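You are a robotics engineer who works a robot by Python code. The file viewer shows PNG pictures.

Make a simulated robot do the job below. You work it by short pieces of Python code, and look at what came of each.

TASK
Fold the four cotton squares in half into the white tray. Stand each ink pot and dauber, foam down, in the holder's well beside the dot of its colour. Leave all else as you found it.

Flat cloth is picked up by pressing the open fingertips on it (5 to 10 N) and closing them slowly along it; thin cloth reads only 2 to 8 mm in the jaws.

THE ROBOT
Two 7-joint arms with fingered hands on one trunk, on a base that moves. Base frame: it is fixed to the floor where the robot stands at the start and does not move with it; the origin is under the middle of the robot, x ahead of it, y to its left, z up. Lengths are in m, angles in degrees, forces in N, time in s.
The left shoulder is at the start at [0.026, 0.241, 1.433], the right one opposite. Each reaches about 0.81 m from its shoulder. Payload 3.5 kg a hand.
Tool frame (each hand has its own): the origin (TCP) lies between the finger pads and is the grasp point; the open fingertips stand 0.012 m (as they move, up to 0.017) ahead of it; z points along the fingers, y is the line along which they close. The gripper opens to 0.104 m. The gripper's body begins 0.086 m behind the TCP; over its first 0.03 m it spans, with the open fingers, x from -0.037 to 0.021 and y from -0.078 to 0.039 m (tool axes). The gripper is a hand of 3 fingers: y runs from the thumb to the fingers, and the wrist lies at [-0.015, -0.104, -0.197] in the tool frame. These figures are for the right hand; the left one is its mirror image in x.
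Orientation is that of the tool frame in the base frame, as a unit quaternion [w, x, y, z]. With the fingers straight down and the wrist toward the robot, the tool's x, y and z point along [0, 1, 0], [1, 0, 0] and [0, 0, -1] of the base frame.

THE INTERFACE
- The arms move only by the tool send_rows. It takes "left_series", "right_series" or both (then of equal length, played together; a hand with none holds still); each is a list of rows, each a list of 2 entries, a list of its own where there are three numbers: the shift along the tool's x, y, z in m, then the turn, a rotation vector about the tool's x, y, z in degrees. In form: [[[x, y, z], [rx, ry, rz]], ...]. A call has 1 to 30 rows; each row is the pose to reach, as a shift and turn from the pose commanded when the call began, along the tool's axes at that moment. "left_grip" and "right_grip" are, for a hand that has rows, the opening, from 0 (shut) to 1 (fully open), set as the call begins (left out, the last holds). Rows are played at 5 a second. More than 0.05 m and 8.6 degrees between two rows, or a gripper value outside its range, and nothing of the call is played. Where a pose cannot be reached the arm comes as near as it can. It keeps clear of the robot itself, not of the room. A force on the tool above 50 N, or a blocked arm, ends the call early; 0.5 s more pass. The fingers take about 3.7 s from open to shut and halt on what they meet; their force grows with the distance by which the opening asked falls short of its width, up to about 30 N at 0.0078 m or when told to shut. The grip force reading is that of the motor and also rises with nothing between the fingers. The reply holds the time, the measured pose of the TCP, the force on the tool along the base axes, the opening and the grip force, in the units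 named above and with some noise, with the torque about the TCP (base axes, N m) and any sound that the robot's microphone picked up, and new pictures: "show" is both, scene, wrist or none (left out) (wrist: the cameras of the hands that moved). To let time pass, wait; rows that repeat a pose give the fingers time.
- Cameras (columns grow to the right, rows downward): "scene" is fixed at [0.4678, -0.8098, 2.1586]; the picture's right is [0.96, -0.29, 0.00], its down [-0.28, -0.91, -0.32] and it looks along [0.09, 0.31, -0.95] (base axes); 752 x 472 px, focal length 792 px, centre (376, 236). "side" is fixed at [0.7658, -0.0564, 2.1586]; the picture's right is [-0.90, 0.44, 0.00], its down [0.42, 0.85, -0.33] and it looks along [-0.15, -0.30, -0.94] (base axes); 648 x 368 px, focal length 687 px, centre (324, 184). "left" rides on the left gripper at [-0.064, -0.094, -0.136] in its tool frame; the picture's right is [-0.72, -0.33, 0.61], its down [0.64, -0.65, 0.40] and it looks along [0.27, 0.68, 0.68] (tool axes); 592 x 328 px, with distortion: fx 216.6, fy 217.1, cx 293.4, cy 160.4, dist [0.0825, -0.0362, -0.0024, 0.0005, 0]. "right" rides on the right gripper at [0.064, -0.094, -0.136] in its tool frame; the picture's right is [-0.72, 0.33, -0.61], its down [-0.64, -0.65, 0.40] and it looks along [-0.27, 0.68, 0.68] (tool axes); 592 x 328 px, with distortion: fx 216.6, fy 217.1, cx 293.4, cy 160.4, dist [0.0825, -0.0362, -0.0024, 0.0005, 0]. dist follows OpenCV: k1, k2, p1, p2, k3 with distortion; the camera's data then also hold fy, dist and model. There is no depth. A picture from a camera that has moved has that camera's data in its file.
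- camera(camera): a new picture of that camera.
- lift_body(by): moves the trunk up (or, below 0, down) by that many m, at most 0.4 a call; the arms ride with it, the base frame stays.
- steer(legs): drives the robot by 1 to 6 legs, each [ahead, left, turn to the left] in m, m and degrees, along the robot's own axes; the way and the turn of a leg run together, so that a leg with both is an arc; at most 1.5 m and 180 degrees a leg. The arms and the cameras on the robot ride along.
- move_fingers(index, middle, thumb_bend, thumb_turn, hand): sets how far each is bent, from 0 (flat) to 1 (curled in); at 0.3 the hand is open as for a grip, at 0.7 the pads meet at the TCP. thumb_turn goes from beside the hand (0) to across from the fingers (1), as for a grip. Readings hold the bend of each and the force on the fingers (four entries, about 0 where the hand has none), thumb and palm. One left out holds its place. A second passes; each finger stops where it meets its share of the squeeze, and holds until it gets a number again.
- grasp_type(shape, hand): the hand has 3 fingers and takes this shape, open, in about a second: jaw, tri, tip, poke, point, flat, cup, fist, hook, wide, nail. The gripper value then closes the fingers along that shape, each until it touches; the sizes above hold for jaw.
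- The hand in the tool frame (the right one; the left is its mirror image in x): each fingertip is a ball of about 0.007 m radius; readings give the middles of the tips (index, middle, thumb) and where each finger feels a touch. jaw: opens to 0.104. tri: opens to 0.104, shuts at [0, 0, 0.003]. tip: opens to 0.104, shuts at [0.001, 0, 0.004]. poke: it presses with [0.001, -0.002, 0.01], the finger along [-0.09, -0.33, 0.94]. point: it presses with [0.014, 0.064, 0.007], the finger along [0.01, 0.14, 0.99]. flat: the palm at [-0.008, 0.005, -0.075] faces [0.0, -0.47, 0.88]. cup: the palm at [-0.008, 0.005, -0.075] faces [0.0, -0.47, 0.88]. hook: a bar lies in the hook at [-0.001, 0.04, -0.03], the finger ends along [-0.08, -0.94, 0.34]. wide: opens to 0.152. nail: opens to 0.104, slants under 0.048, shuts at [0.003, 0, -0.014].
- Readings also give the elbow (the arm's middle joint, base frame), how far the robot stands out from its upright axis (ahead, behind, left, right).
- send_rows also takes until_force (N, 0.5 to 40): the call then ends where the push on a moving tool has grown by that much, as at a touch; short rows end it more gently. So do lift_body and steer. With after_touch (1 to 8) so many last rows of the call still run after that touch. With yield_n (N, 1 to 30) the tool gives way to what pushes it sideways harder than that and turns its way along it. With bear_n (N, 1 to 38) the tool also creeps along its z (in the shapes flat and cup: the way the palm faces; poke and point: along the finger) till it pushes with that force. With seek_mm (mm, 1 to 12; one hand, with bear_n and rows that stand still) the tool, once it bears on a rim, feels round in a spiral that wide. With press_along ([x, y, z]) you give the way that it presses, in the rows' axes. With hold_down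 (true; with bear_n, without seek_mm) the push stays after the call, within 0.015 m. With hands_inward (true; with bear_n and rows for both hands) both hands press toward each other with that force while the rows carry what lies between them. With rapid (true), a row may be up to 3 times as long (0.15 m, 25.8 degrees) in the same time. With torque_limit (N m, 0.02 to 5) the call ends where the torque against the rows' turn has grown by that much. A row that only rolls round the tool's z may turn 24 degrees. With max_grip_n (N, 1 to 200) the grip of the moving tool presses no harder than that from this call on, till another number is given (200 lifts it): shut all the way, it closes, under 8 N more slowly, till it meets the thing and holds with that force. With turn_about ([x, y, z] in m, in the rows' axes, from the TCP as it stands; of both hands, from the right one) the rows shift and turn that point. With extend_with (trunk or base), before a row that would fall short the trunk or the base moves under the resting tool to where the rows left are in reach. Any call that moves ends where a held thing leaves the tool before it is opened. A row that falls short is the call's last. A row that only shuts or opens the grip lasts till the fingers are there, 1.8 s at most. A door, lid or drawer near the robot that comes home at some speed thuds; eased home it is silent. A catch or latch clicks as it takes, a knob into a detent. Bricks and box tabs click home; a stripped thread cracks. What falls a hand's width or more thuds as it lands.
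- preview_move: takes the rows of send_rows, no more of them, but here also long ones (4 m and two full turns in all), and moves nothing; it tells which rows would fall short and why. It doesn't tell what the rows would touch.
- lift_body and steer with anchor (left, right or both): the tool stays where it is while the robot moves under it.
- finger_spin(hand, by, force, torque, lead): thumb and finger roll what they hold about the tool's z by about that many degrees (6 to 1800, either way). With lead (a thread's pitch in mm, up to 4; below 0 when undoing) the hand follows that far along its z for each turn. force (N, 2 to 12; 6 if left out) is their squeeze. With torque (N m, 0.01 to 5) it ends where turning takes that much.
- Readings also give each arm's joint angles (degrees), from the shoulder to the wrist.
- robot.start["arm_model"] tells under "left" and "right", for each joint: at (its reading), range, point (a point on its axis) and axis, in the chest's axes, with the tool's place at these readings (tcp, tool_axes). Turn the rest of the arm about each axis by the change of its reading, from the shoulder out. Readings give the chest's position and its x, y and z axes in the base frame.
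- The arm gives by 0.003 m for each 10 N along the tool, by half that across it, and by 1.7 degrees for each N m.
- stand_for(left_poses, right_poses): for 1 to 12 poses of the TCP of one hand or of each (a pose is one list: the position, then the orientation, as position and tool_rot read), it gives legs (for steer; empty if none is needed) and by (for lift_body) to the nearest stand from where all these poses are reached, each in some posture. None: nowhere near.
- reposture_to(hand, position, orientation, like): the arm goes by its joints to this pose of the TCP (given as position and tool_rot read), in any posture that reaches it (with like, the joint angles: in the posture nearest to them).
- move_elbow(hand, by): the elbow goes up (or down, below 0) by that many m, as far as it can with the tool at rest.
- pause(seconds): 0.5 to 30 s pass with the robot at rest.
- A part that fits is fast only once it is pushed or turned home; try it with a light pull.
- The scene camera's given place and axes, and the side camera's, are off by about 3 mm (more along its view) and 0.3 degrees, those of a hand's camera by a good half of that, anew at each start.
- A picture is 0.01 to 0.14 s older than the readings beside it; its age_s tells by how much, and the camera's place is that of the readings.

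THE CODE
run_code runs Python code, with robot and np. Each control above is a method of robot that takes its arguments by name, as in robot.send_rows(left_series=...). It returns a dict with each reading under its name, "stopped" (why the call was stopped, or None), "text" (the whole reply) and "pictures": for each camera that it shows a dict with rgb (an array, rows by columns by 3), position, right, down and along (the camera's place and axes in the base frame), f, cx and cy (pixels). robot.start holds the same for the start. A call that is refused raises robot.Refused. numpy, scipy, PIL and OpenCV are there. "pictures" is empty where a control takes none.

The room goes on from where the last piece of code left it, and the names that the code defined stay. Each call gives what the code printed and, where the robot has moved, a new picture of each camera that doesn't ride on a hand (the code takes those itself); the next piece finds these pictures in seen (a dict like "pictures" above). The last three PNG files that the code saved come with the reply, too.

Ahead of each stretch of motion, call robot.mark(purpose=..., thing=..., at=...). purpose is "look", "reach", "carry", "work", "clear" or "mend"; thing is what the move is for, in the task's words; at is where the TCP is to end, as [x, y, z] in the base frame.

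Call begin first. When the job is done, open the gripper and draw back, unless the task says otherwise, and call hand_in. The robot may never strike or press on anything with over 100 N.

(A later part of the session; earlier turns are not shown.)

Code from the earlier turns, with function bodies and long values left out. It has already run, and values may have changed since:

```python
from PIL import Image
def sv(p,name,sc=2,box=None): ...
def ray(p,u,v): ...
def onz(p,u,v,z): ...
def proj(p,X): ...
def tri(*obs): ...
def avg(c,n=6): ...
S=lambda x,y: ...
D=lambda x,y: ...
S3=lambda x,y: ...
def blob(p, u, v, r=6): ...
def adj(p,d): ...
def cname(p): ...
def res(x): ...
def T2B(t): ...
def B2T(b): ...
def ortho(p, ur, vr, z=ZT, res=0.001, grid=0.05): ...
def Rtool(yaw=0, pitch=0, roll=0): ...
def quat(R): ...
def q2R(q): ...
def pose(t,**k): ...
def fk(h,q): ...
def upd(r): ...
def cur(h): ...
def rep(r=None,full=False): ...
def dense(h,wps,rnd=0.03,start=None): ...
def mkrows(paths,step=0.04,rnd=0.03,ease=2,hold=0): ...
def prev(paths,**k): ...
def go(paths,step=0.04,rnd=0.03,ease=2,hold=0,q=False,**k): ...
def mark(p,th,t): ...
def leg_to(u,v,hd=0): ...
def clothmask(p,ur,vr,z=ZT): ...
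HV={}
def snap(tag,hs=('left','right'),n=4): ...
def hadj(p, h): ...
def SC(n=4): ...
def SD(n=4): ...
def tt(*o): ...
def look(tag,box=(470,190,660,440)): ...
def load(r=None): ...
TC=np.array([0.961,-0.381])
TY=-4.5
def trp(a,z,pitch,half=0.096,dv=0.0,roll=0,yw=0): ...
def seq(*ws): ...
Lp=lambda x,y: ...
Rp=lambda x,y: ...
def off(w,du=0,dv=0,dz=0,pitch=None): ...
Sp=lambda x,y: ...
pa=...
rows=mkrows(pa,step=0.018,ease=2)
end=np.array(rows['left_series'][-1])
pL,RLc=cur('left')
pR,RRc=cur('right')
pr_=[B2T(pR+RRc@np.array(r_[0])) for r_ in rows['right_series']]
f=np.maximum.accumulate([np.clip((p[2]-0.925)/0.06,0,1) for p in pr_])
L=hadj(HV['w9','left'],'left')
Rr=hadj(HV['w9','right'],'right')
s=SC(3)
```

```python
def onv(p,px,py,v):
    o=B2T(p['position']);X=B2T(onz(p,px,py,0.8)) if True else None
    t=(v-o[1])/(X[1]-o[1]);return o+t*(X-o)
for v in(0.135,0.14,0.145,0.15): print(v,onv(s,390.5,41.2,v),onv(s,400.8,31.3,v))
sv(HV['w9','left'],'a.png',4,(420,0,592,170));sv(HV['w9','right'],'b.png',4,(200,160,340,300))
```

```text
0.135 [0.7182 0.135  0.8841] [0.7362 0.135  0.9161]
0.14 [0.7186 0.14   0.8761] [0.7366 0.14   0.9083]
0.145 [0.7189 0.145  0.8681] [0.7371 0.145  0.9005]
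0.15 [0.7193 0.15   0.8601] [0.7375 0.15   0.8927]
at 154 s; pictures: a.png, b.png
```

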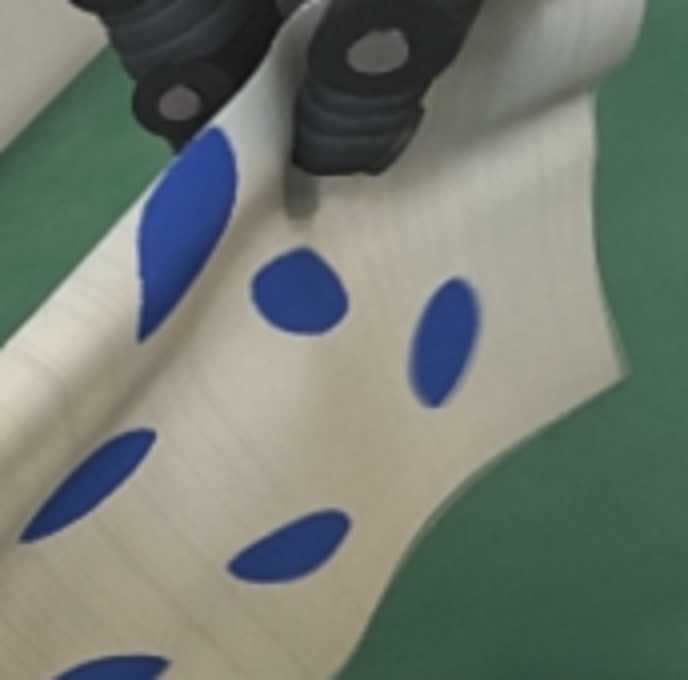

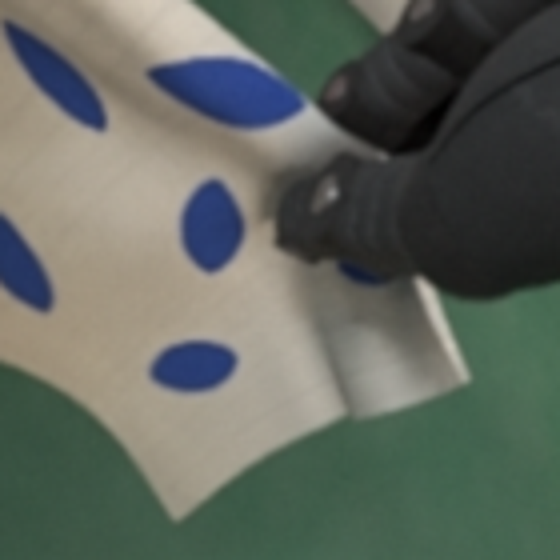

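```python
P={'left':[((0.86,0.367,1.008),Rtool(-8,15,0))],'right':[((0.862,0.195,1.008),Rtool(8,15,0))]}
pr=prev(P,step=0.03)
if 'short' not in pr['text'] or 'no row' in pr['text'].lower() or 'none' in pr['text'].lower(): print('ok')
print(leg_to(0.292,-0.318,-4.5))
```

```text
every row is in reach
left fingertips at the last pose, as now bent (base frame): [[0.93, 0.123, 1.006], [0.935, 0.139, 1.006], [0.922, 0.133, 1.005]]
right fingertips at the last pose, as now bent (base frame): [[0.888, -0.031, 1.005], [0.883, -0.047, 1.003], [0.876, -0.035, 1.002]]
ok
[0.12194060731306815, -0.5853778261287046, -5.349458286839054]
at 154 s; pictures: scene, side
```

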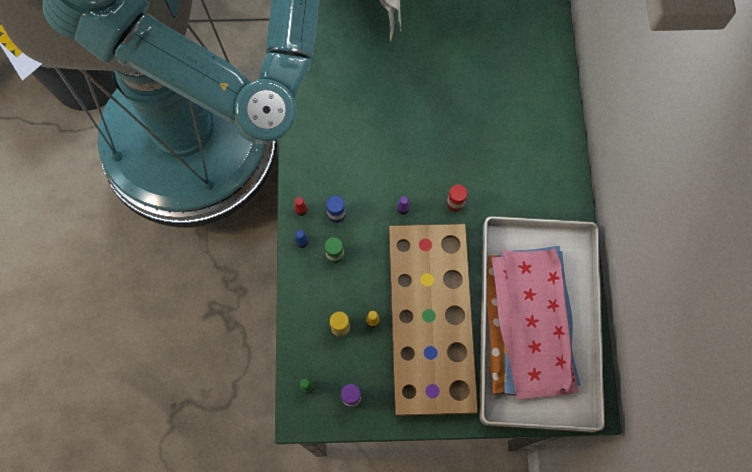

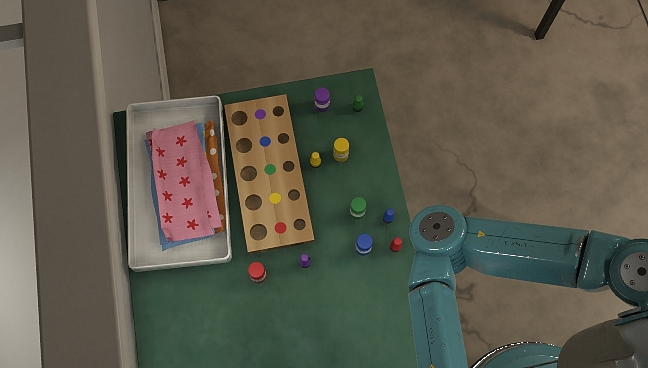

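```python
mark('carry','white cotton square',(0.96,-0.36,1.008))
r=go(P,step=0.03)
if not r['stopped']:
    r=upd(robot.steer(legs=[leg_to(0.292,-0.318,-4.5)]));rep(full=True)
look('w10')
```

```text
t 155.6 stopped None base [0.1888 0.2707] 0.8 chest [0.2409 0.273  1.1837]
  left [0.8601 0.3673 1.0075] ypr [-8.  14.9 -0.2] F [0.3 0.1 0.1] gap 0.0 gf 11.5 elb [0.52 0.56 1.04] q [66.6, 12.5, -40.5, 84.7, 19.5, -77.8, 31.9]
  right [0.8625 0.1952 1.0079] ypr [ 8.2 15.  -0.2] F [-0.3 -0.3  0.4] gap 0.0 gf 10.5 elb [ 0.54 -0.05  1.1 ] q [79.6, 21.4, -63.1, 84.5, 31.3, -71.5, 48.8]
   ["left joints allow a turn about the tool's z of: [90.0, -90.0]", "right joints allow a turn about the tool's z of: [90.0, -90.0]"]
t 159.4 stopped None base [ 0.2906 -0.3195] -4.4 chest [ 0.3456 -0.3218  1.1837]
  left [ 0.9706 -0.2822  1.0076] ypr [-12.9  14.9  -0.2] F [ 0.8 -0.1 -0.2] gap 0.0 gf 11.1 elb [ 0.65 -0.06  1.04] q [66.5, 12.5, -40.4, 84.9, 19.4, -77.8, 31.9]
     [0.0, 0.1, 0.1, 0.1, 0.0, 0.1] [[-0.0055, 0.0062, 0.0043], [0.0113, 0.0038, 0.0032], [0.0013, -0.0046, 0.0017]]
  right [ 0.9576 -0.454   1.0077] ypr [ 3.2 15.  -0.3] F [-0.3 -0.3  0.1] gap 0.0 gf 9.7 elb [ 0.62 -0.67  1.1 ] q [79.5, 21.4, -63.1, 84.6, 31.2, -71.5, 48.8]
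     [0.0, 0.0, 0.0, 0.0, 0.0, 0.1] [[0.0058, 0.0027, 0.0036], [-0.0111, -0.0002, 0.0047], [-0.0001, -0.0092, 0.0036]]
at 160 s; pictures: scene, side, a.png, b.png, c.png
```

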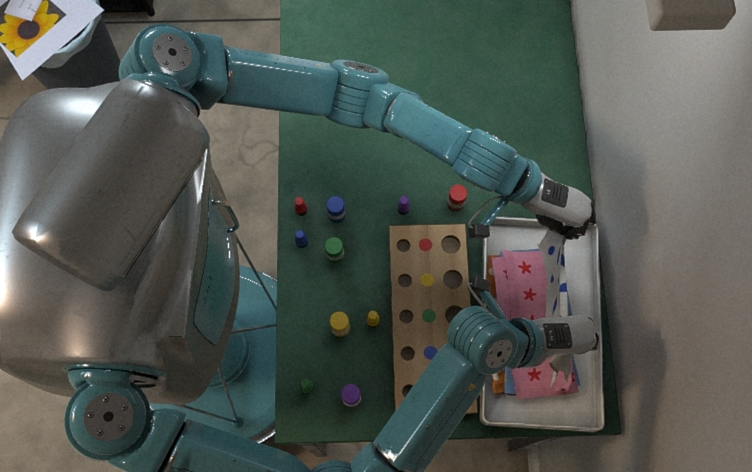

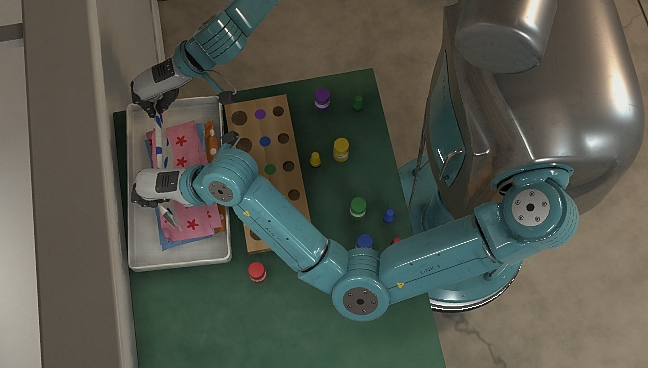

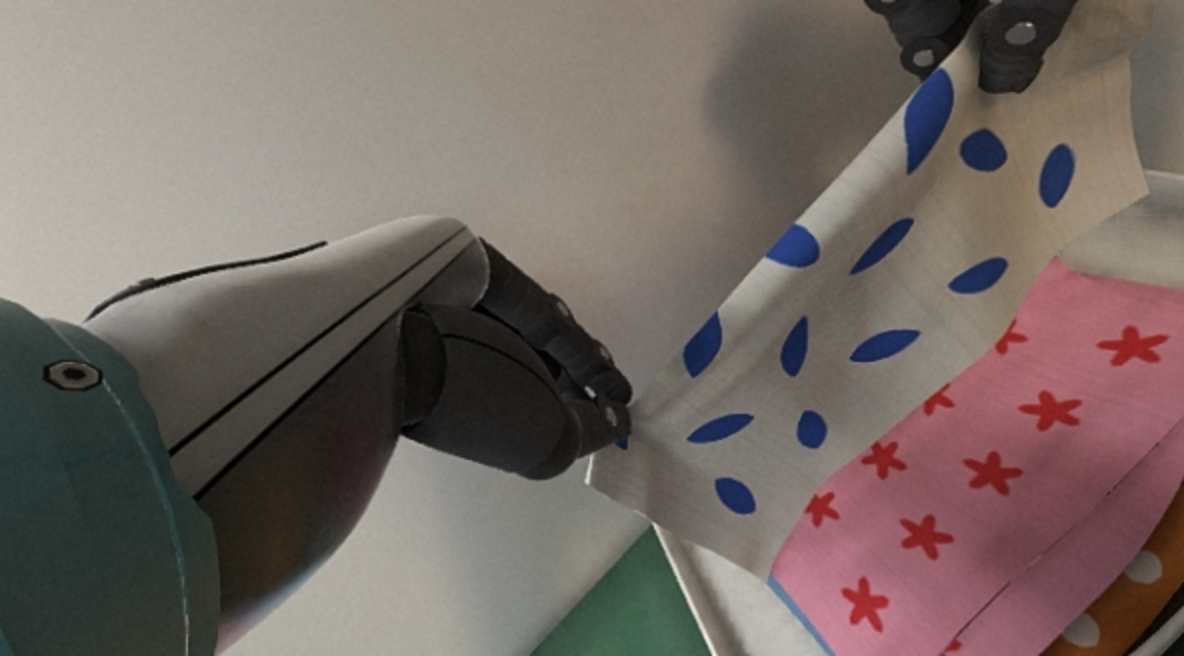

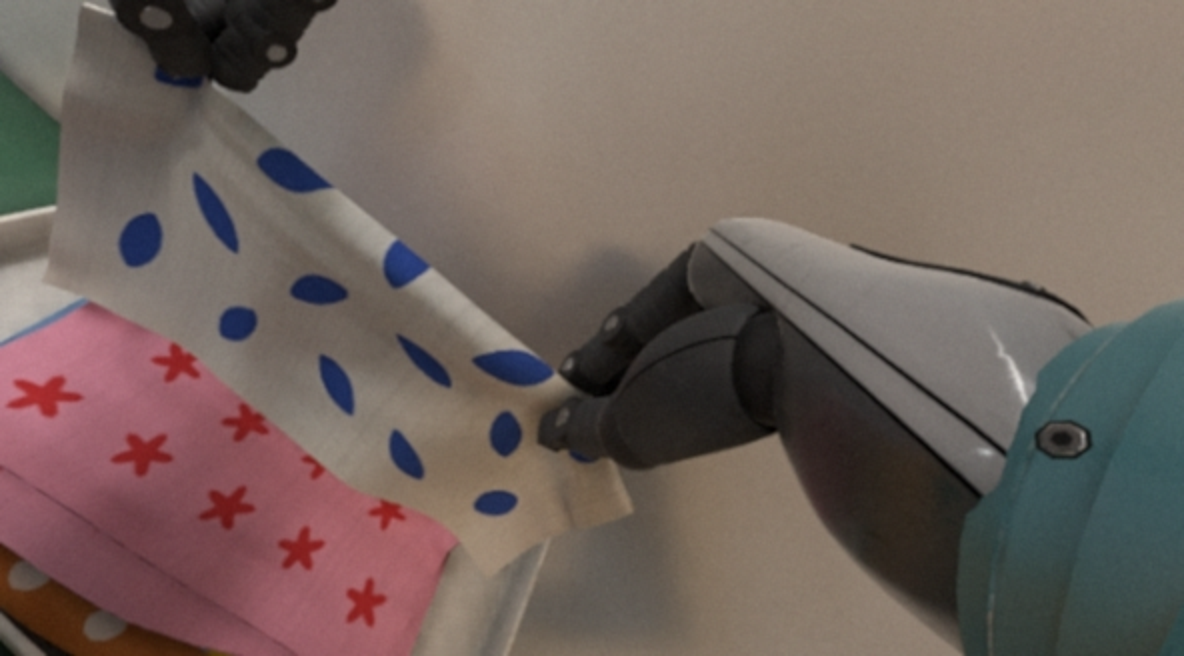

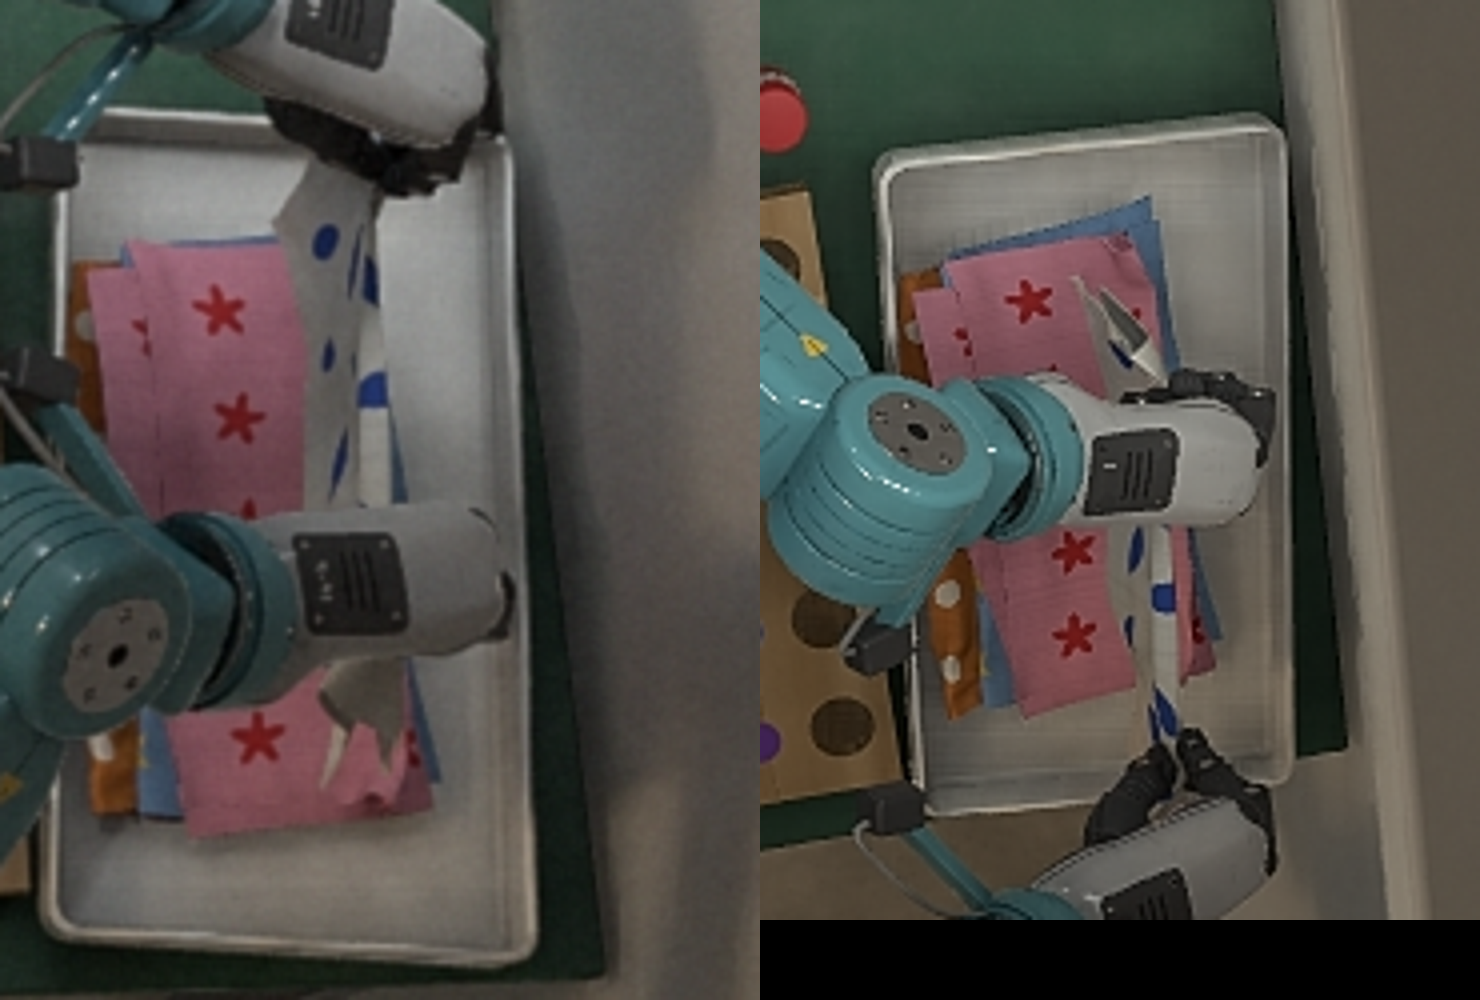

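```python
def tw(a,z,pitch=15,dzr=-0.008,dar=0,half=0.0862,dv=0.017):
    w=trp(a,z,pitch,half=half,dv=dv,yw=8);p,R=w['right'];w['right']=((p[0]+dar,p[1],p[2]+dzr),R);return w
P=seq(tw(0.06,0.992),tw(0.080,0.962),tw(0.064,0.941),tw(0.062,0.926))
pr=prev(P,step=0.012,rnd=0.012)
print(P['left'][1][0],P['right'][1][0])
```

```text
every row is in reach
left fingertips at the last pose, as now bent (base frame): [[0.925, -0.549, 0.924], [0.93, -0.534, 0.924], [0.918, -0.539, 0.923]]
right fingertips at the last pose, as now bent (base frame): [[0.868, -0.699, 0.915], [0.862, -0.715, 0.913], [0.855, -0.703, 0.912]]
(np.float64(1.0488503653777639), np.float64(-0.2843948588169688), 0.962) (np.float64(1.0353240172742835), np.float64(-0.4562634071525601), 0.954)
at 160 s; pictures: scene, side
```

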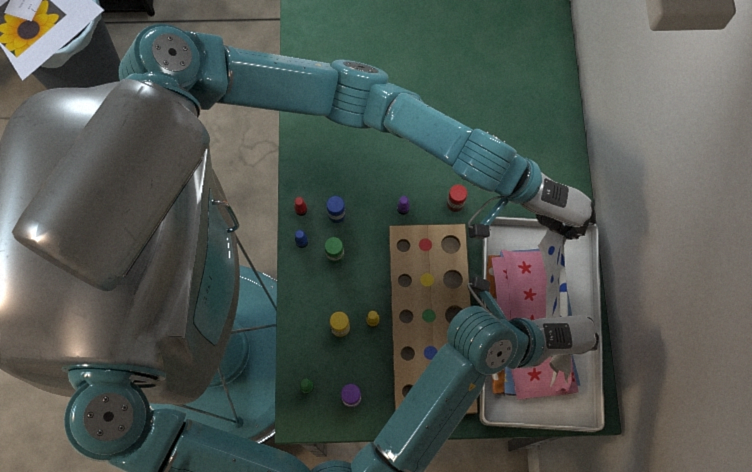

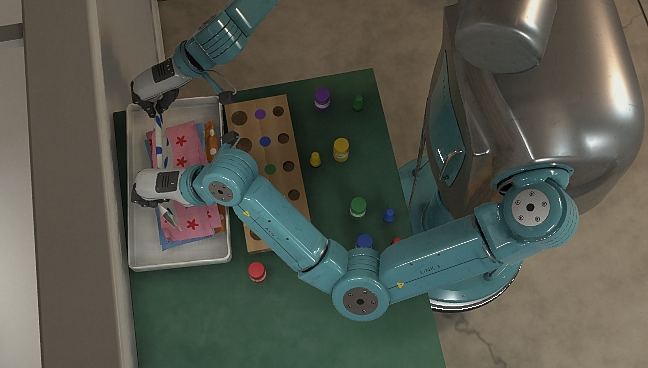

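```python
P=seq(tw(0.058,0.992),tw(0.077,0.962),tw(0.063,0.941),tw(0.061,0.926))
mark('work','white cotton square',(1.02,-0.37,0.926))
r=go(P,step=0.012,rnd=0.012)
look('w11')
```

```text
t 164.3 stopped None base [ 0.2907 -0.3198] -4.4 chest [ 0.3456 -0.3219  1.1837]
  left [ 1.0296 -0.282   0.9265] ypr [-12.5  15.1  -0.1] F [ 0.5 -0.6 -0.3] gap 0.0 gf 10.5 elb [ 0.65 -0.09  1.04] q [66.4, 6.9, -41.1, 60.3, 16.9, -57.3, 27.4]
  right [ 1.0163 -0.4547  0.9177] ypr [ 3.6 15.  -0.2] F [0.  0.  0.4] gap 0.0 gf 10.2 elb [ 0.62 -0.62  1.07] q [75.2, 11.7, -64.0, 58.1, 27.7, -52.0, 42.0]
   ["left joints allow a turn about the tool's z of: [50.0, -60.0]", "right joints allow a turn about the tool's z of: [50.0, -40.0]"]
at 164 s; pictures: scene, side, a.png, b.png, c.png
```

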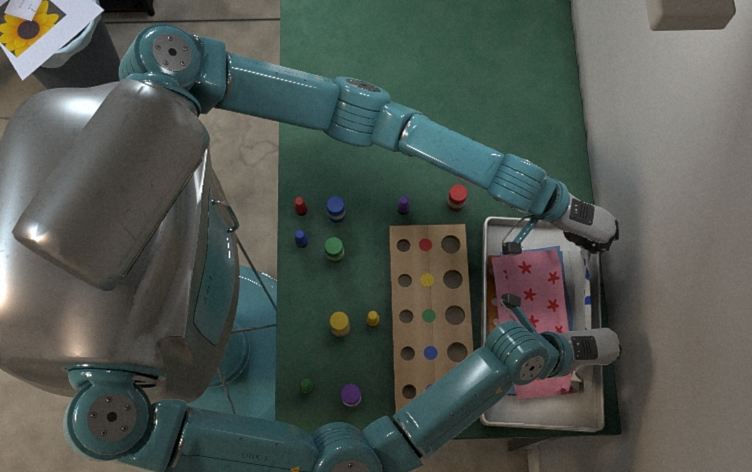

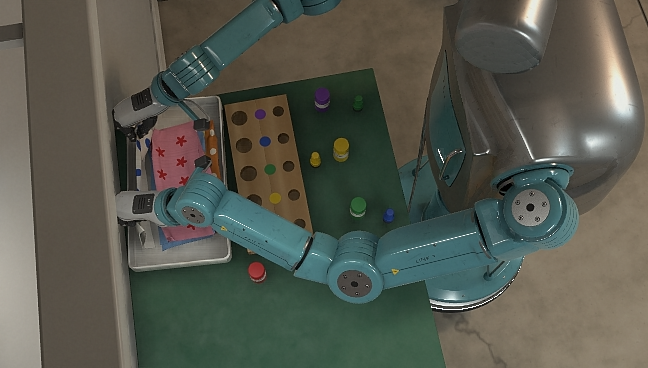

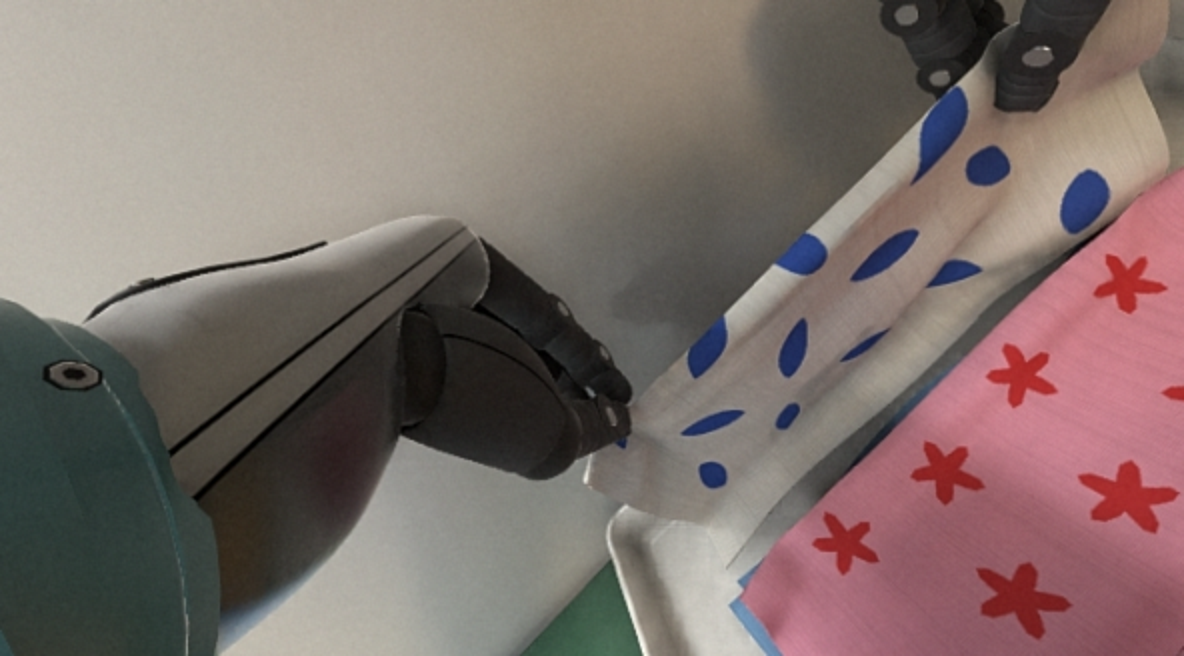

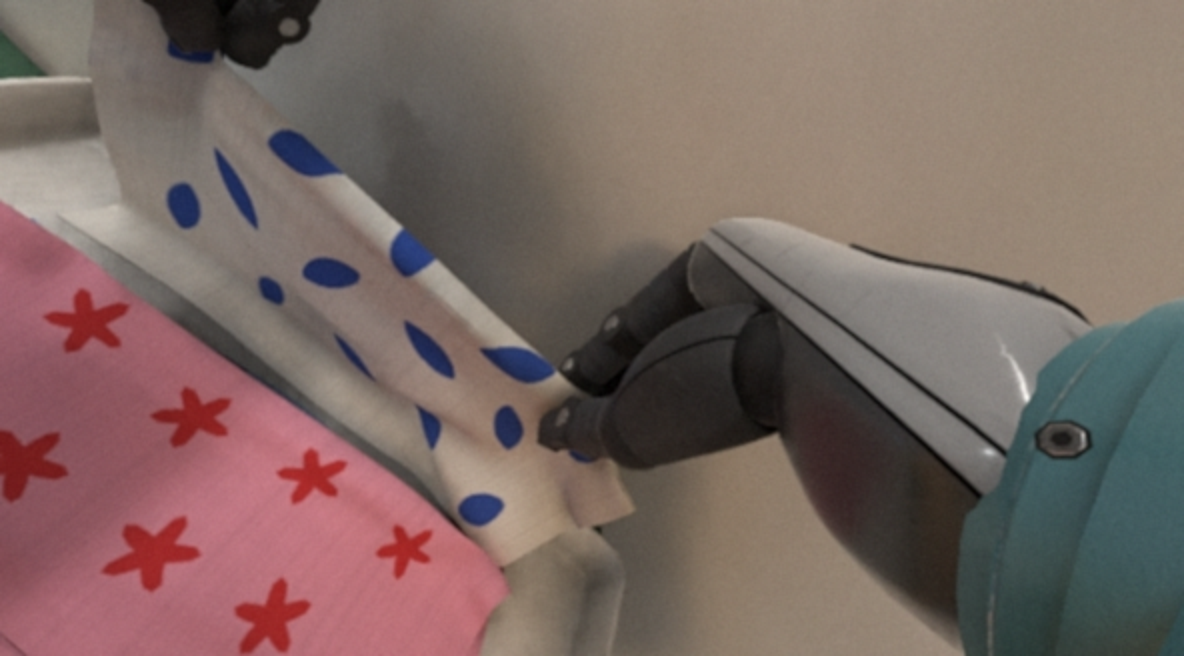

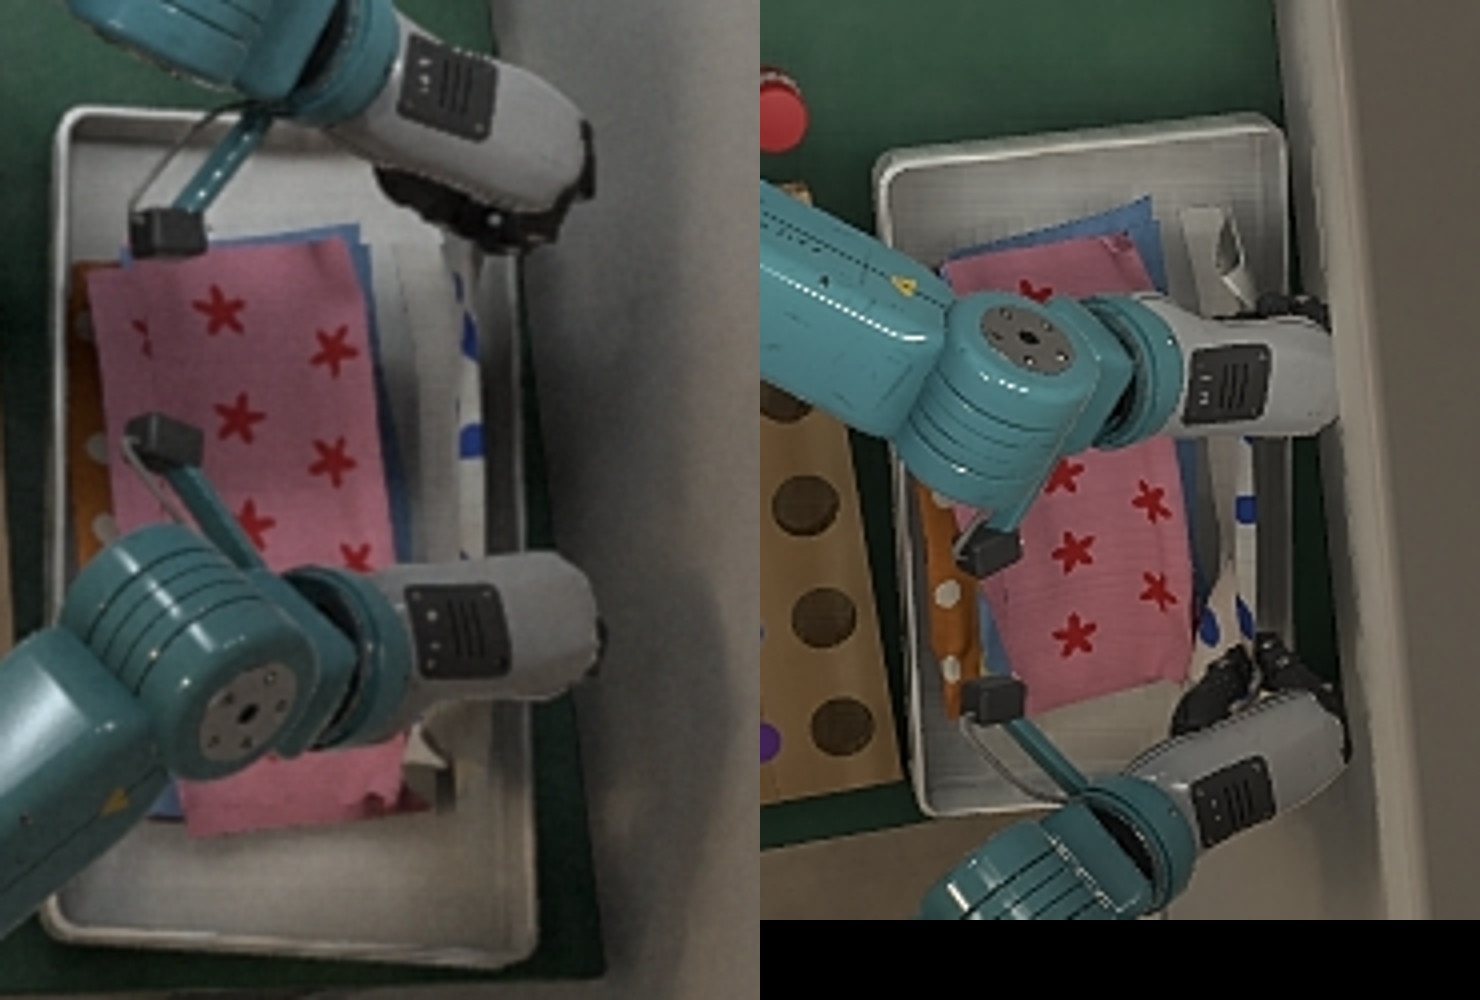

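```python
L=hadj(HV['w11','left'],'left');Rr=hadj(HV['w11','right'],'right')
def av(X):
    c,s=np.cos(np.radians(TY)),np.sin(np.radians(TY));d=np.array(X[:2])-TC[:2];return np.round([c*d[0]+s*d[1],-s*d[0]+c*d[1],X[2]],4)
for n,a,b in [('L tip',(727,567),(58,213)),('L bend',(712,528),(122,205)),('R belly',(1168,165),(502,566))]:
    X=tt((L,a[0]/2,a[1]/2),(Rr,b[0]/2,b[1]/2));print(n,X,av(X[0]))
sv(SD(4),'a.png',10,(120,205,180,265));sv(SC(4),'b.png',10,(550,345,610,410))
snap('w11',n=4);sv(HV['w11','left'],'c.png',4,(330,20,592,310))
```

```text
L tip (array([ 1.0222, -0.2542,  0.8084]), [0.0004, 0.0004]) [0.0511 0.1313 0.8084]
L bend (array([ 1.0406, -0.2604,  0.812 ]), [0.0013, 0.0013]) [0.0699 0.1265 0.812 ]
R belly (array([ 0.9966, -0.4929,  0.8354]), [0.0001, 0.0001]) [ 0.0443 -0.1088  0.8354]
at 164 s; pictures: a.png, b.png, c.png
```

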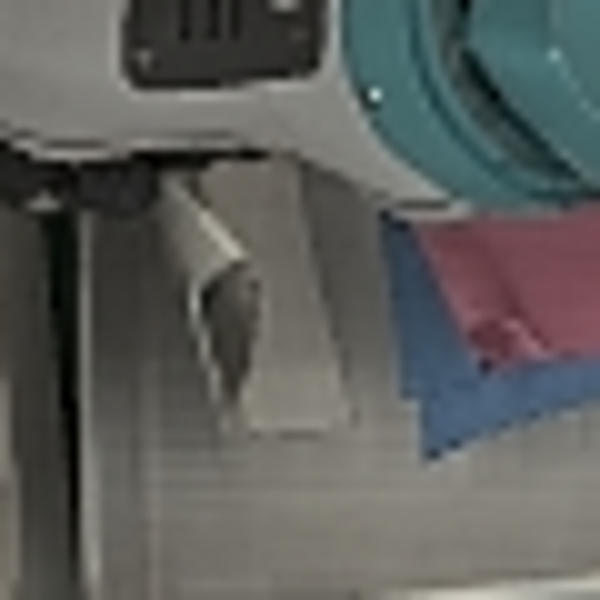

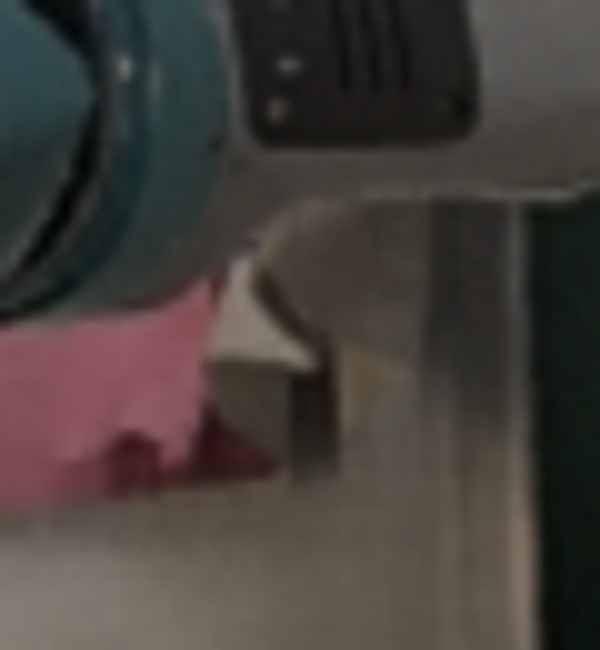

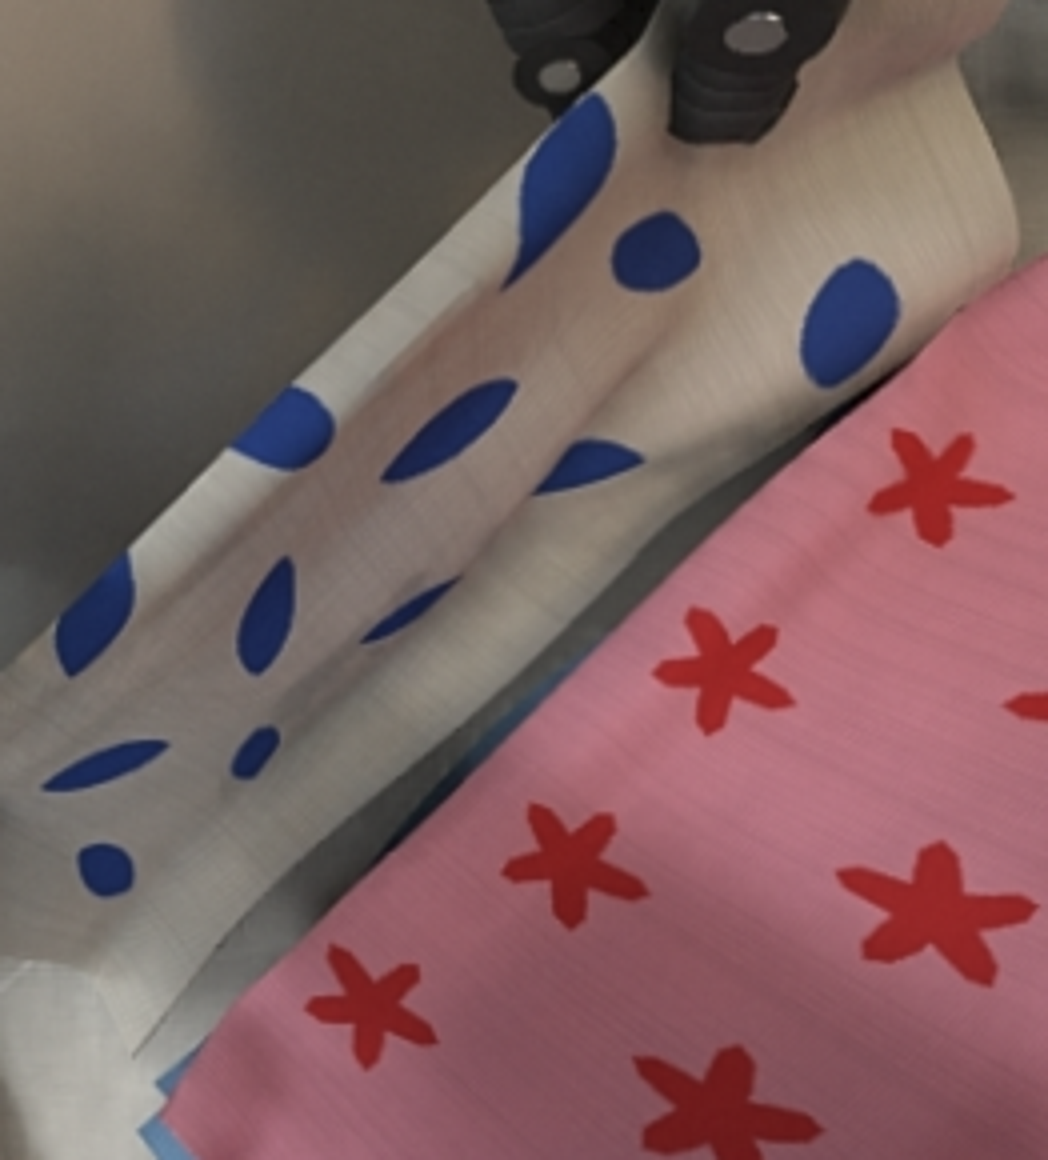

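```python
rep()
P=seq(tw(0.046,0.946,dzr=-0.012,dar=0.006,half=0.0855),tw(0.026,0.951,dzr=-0.013,dar=0.012,half=0.0855),tw(0.026,0.932,dzr=-0.011,dar=0.012,half=0.0855),tw(0.036,0.920,dzr=-0.009,dar=0.011,half=0.0855))
pr=prev(P,step=0.011,rnd=0.008)
if pr['text'].startswith('every row is in reach'):
    mark('mend','white cotton square',(1.0,-0.37,0.92))
    r=go(P,step=0.011,rnd=0.008)
    look('w12')
```

```text
t 164.3 stopped None base [ 0.2907 -0.3198] -4.4 chest [ 0.3456 -0.3219  1.1837]
  left [ 1.0296 -0.282   0.9265] ypr [-12.5  15.1  -0.1] F [ 0.5 -0.6 -0.3] gap 0.0 gf 10.5 elb [ 0.65 -0.09  1.04] q [66.4, 6.9, -41.1, 60.3, 16.9, -57.3, 27.4]
  right [ 1.0163 -0.4547  0.9177] ypr [ 3.6 15.  -0.2] F [0.  0.  0.4] gap 0.0 gf 10.2 elb [ 0.62 -0.62  1.07] q [75.2, 11.7, -64.0, 58.1, 27.7, -52.0, 42.0]
   ["left joints allow a turn about the tool's z of: [50.0, -60.0]", "right joints allow a turn about the tool's z of: [50.0, -40.0]"]
every row is in reach
left fingertips at the last pose, as now bent (base frame): [[0.9, -0.542, 0.917], [0.906, -0.527, 0.918], [0.893, -0.532, 0.916]]
right fingertips at the last pose, as now bent (base frame): [[0.854, -0.693, 0.908], [0.848, -0.709, 0.906], [0.842, -0.696, 0.905]]
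t 166.7 stopped None base [ 0.2907 -0.3198] -4.4 chest [ 0.3457 -0.3218  1.1834]
  left [ 1.0052 -0.2815  0.9199] ypr [-12.5  15.1  -0.1] F [0.8 0.2 0.1] gap 0.0 gf 10.8 elb [ 0.64 -0.07  1.02] q [61.9, 9.3, -41.1, 69.9, 14.8, -61.4, 29.9]
  right [ 1.0022 -0.4525  0.9109] ypr [ 3.6 14.9  0.3] F [-0.1 -0.2  0.4] gap 0.0 gf 9.9 elb [ 0.62 -0.63  1.07] q [73.8, 14.2, -65.4, 63.9, 26.5, -53.6, 45.7]
   ["left joints allow a turn about the tool's z of: [60.0, -70.0]", "right joints allow a turn about the tool's z of: [60.0, -50.0]"]
at 167 s; pictures: scene, side, a.png, b.png, c.png
```

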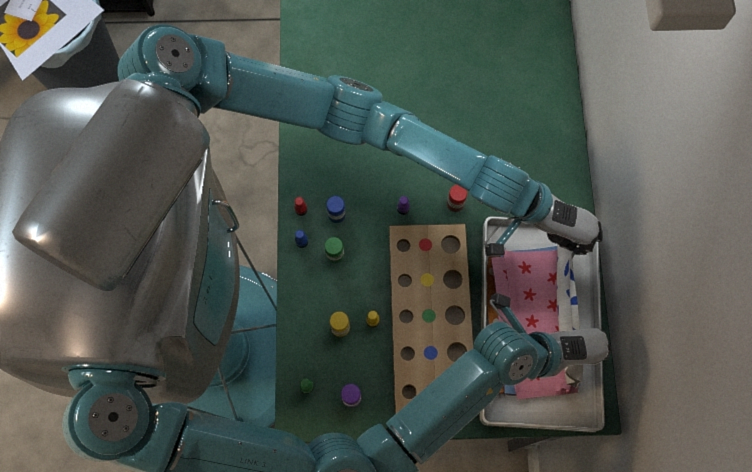

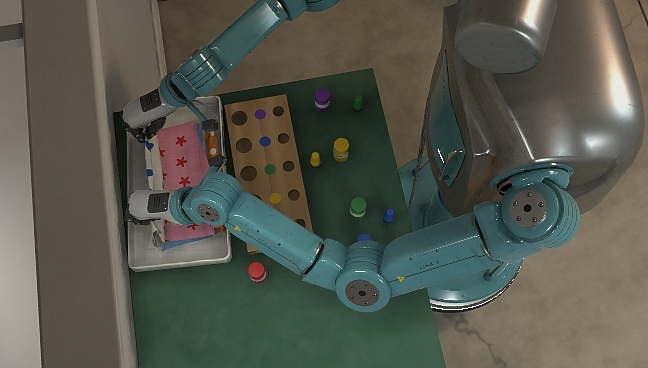

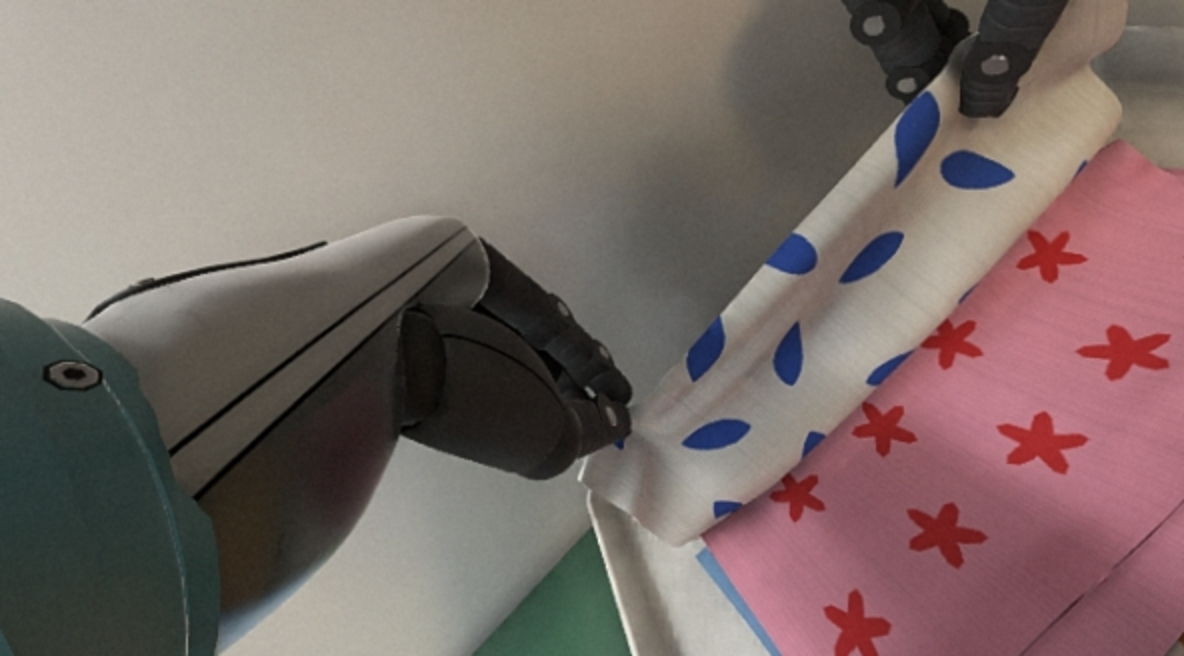

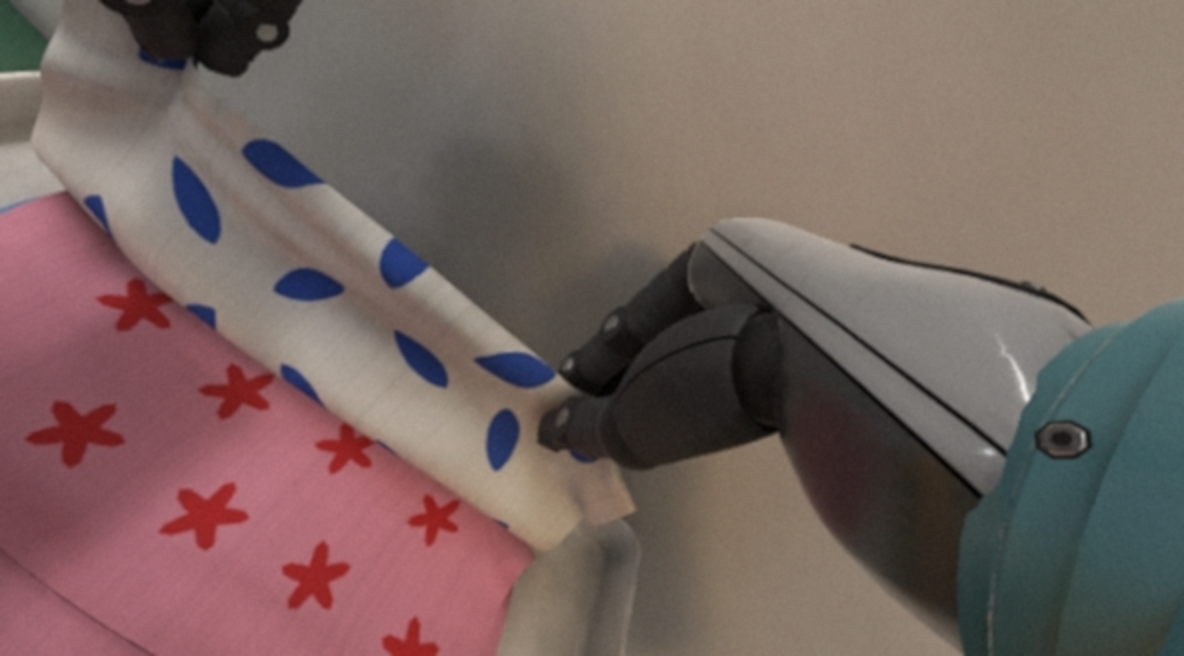

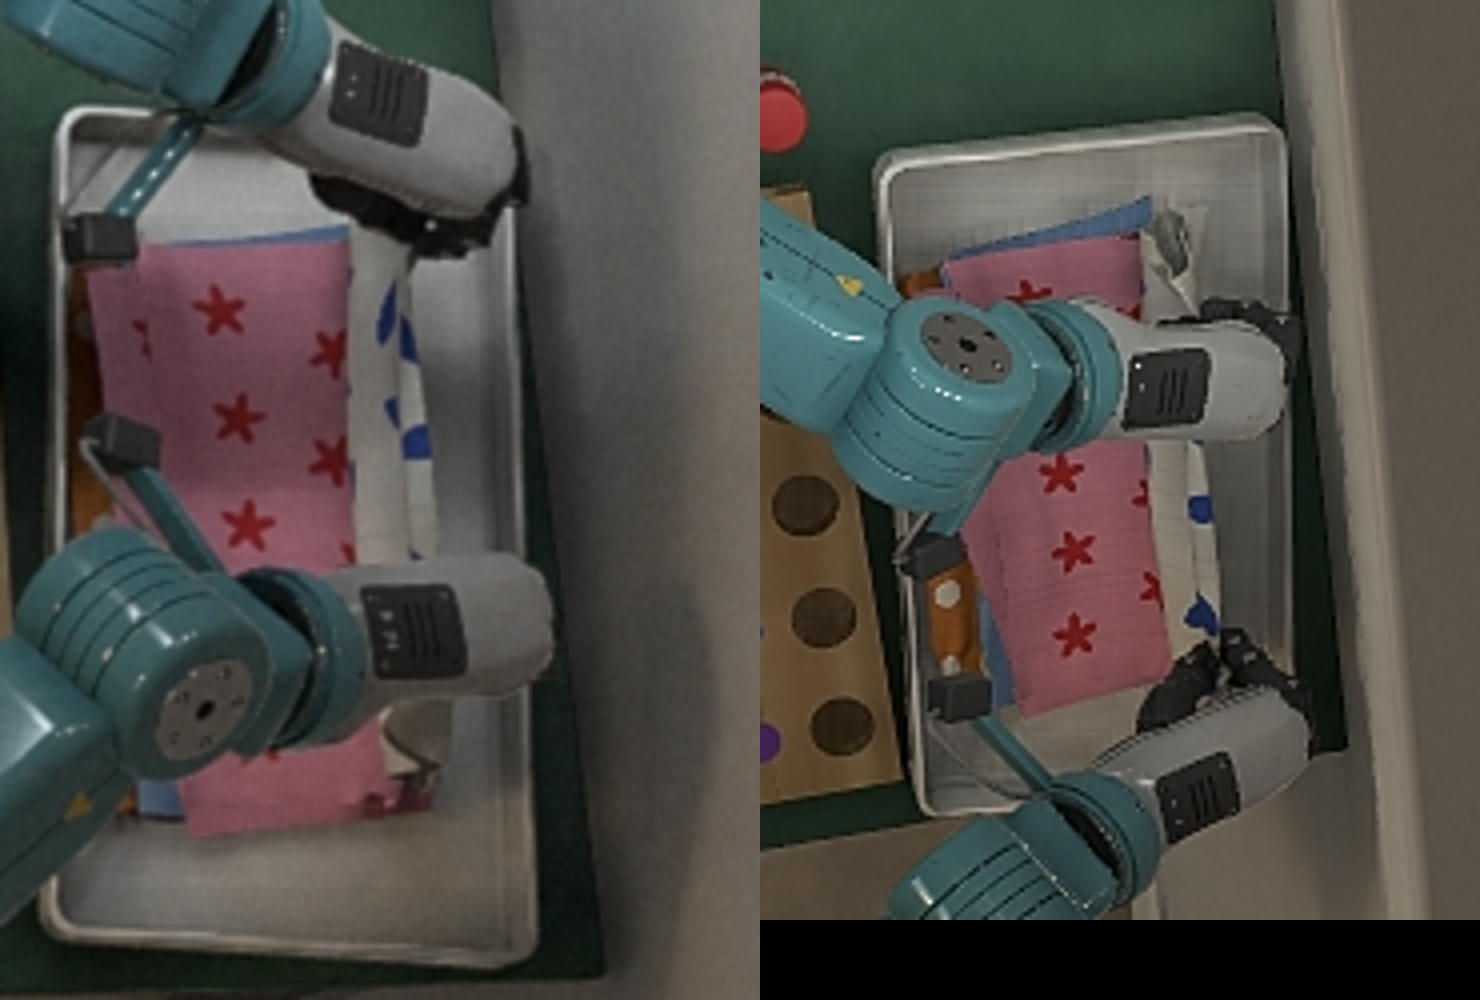

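```python
sd=SD(8);sc=SC(8)
sv(sd,'a.png',16,(135,215,180,260));sv(sc,'b.png',16,(550,355,595,400))
for px in[(148,248),(155,247)]: print(av(B2T(onz(sd,*px,0.806))))
for px in[(578,391),(582,386)]: print(av(B2T(onz(sc,*px,0.812))))
```

```text
[0.0676 0.1319 0.806 ]
[0.0535 0.1314 0.806 ]
[ 0.0619 -0.1169  0.812 ]
[ 0.0689 -0.1082  0.812 ]
at 167 s; pictures: a.png, b.png
```

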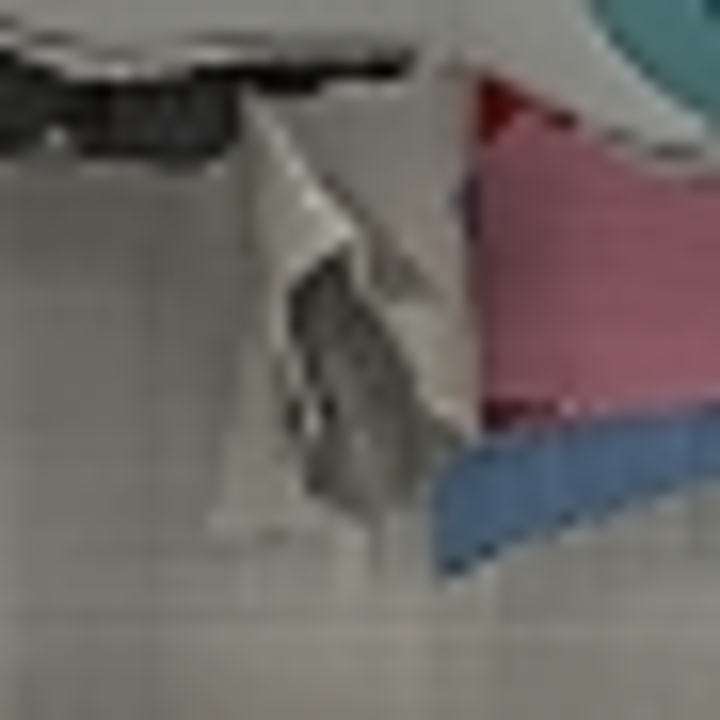

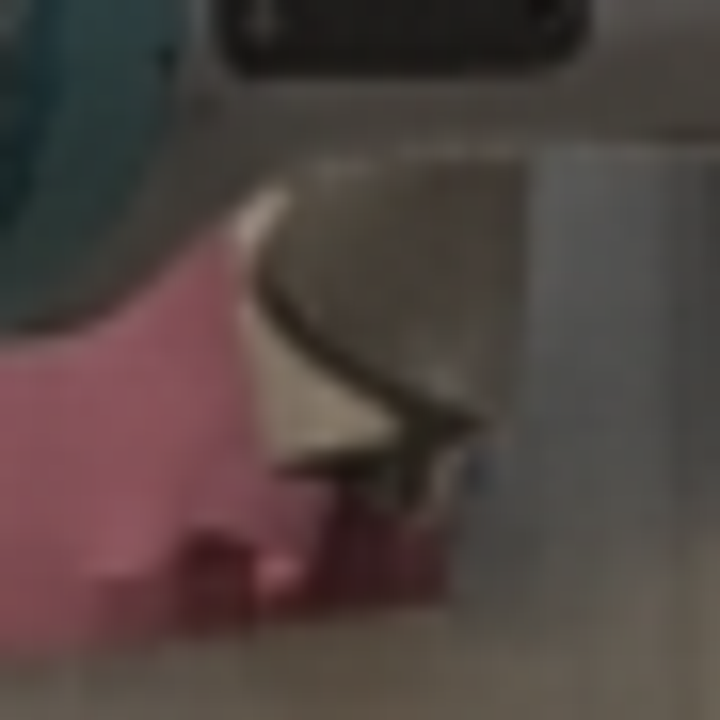

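```python
P=seq(tw(0.022,0.908,dzr=-0.008,dar=0.012,half=0.0858),tw(-0.012,0.886,dzr=-0.003,dar=0.015,half=0.0858),tw(-0.035,0.862,dzr=-0.001,dar=0.016,half=0.0858),tw(-0.045,0.845,dzr=0,dar=0.017,half=0.0858))
pr=prev(P,step=0.013,rnd=0.012)
if pr['text'].startswith('every row is in reach'):
    mark('work','white cotton square',(0.925,-0.36,0.845))
    r=go(P,step=0.013,rnd=0.012)
    look('w13')
```

```text
every row is in reach
left fingertips at the last pose, as now bent (base frame): [[0.824, -0.514, 0.842], [0.829, -0.499, 0.843], [0.817, -0.504, 0.842]]
right fingertips at the last pose, as now bent (base frame): [[0.784, -0.667, 0.842], [0.778, -0.683, 0.84], [0.772, -0.671, 0.839]]
t 169.4 stopped None base [ 0.2907 -0.3198] -4.4 chest [ 0.3456 -0.3218  1.1838]
  left [ 0.9243 -0.2744  0.845 ] ypr [-12.6  15.    0.4] F [0.2 0.5 0.1] gap 0.0 gf 10.9 elb [ 0.58 -0.03  0.96] q [45.6, 16.1, -44.6, 88.9, 5.7, -63.0, 39.1]
  right [ 0.9288 -0.4456  0.8455] ypr [ 3.4 15.   0.2] F [ 0.  -0.4  0.2] gap 0.0 gf 10.0 elb [ 0.58 -0.67  1.02] q [62.2, 21.7, -68.4, 82.8, 14.2, -57.9, 58.4]
   ["left joints allow a turn about the tool's z of: [110.0, -100.0]", "right joints allow a turn about the tool's z of: [90.0, -40.0]"]
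at 170 s; pictures: scene, side, a.png, b.png, c.png
```

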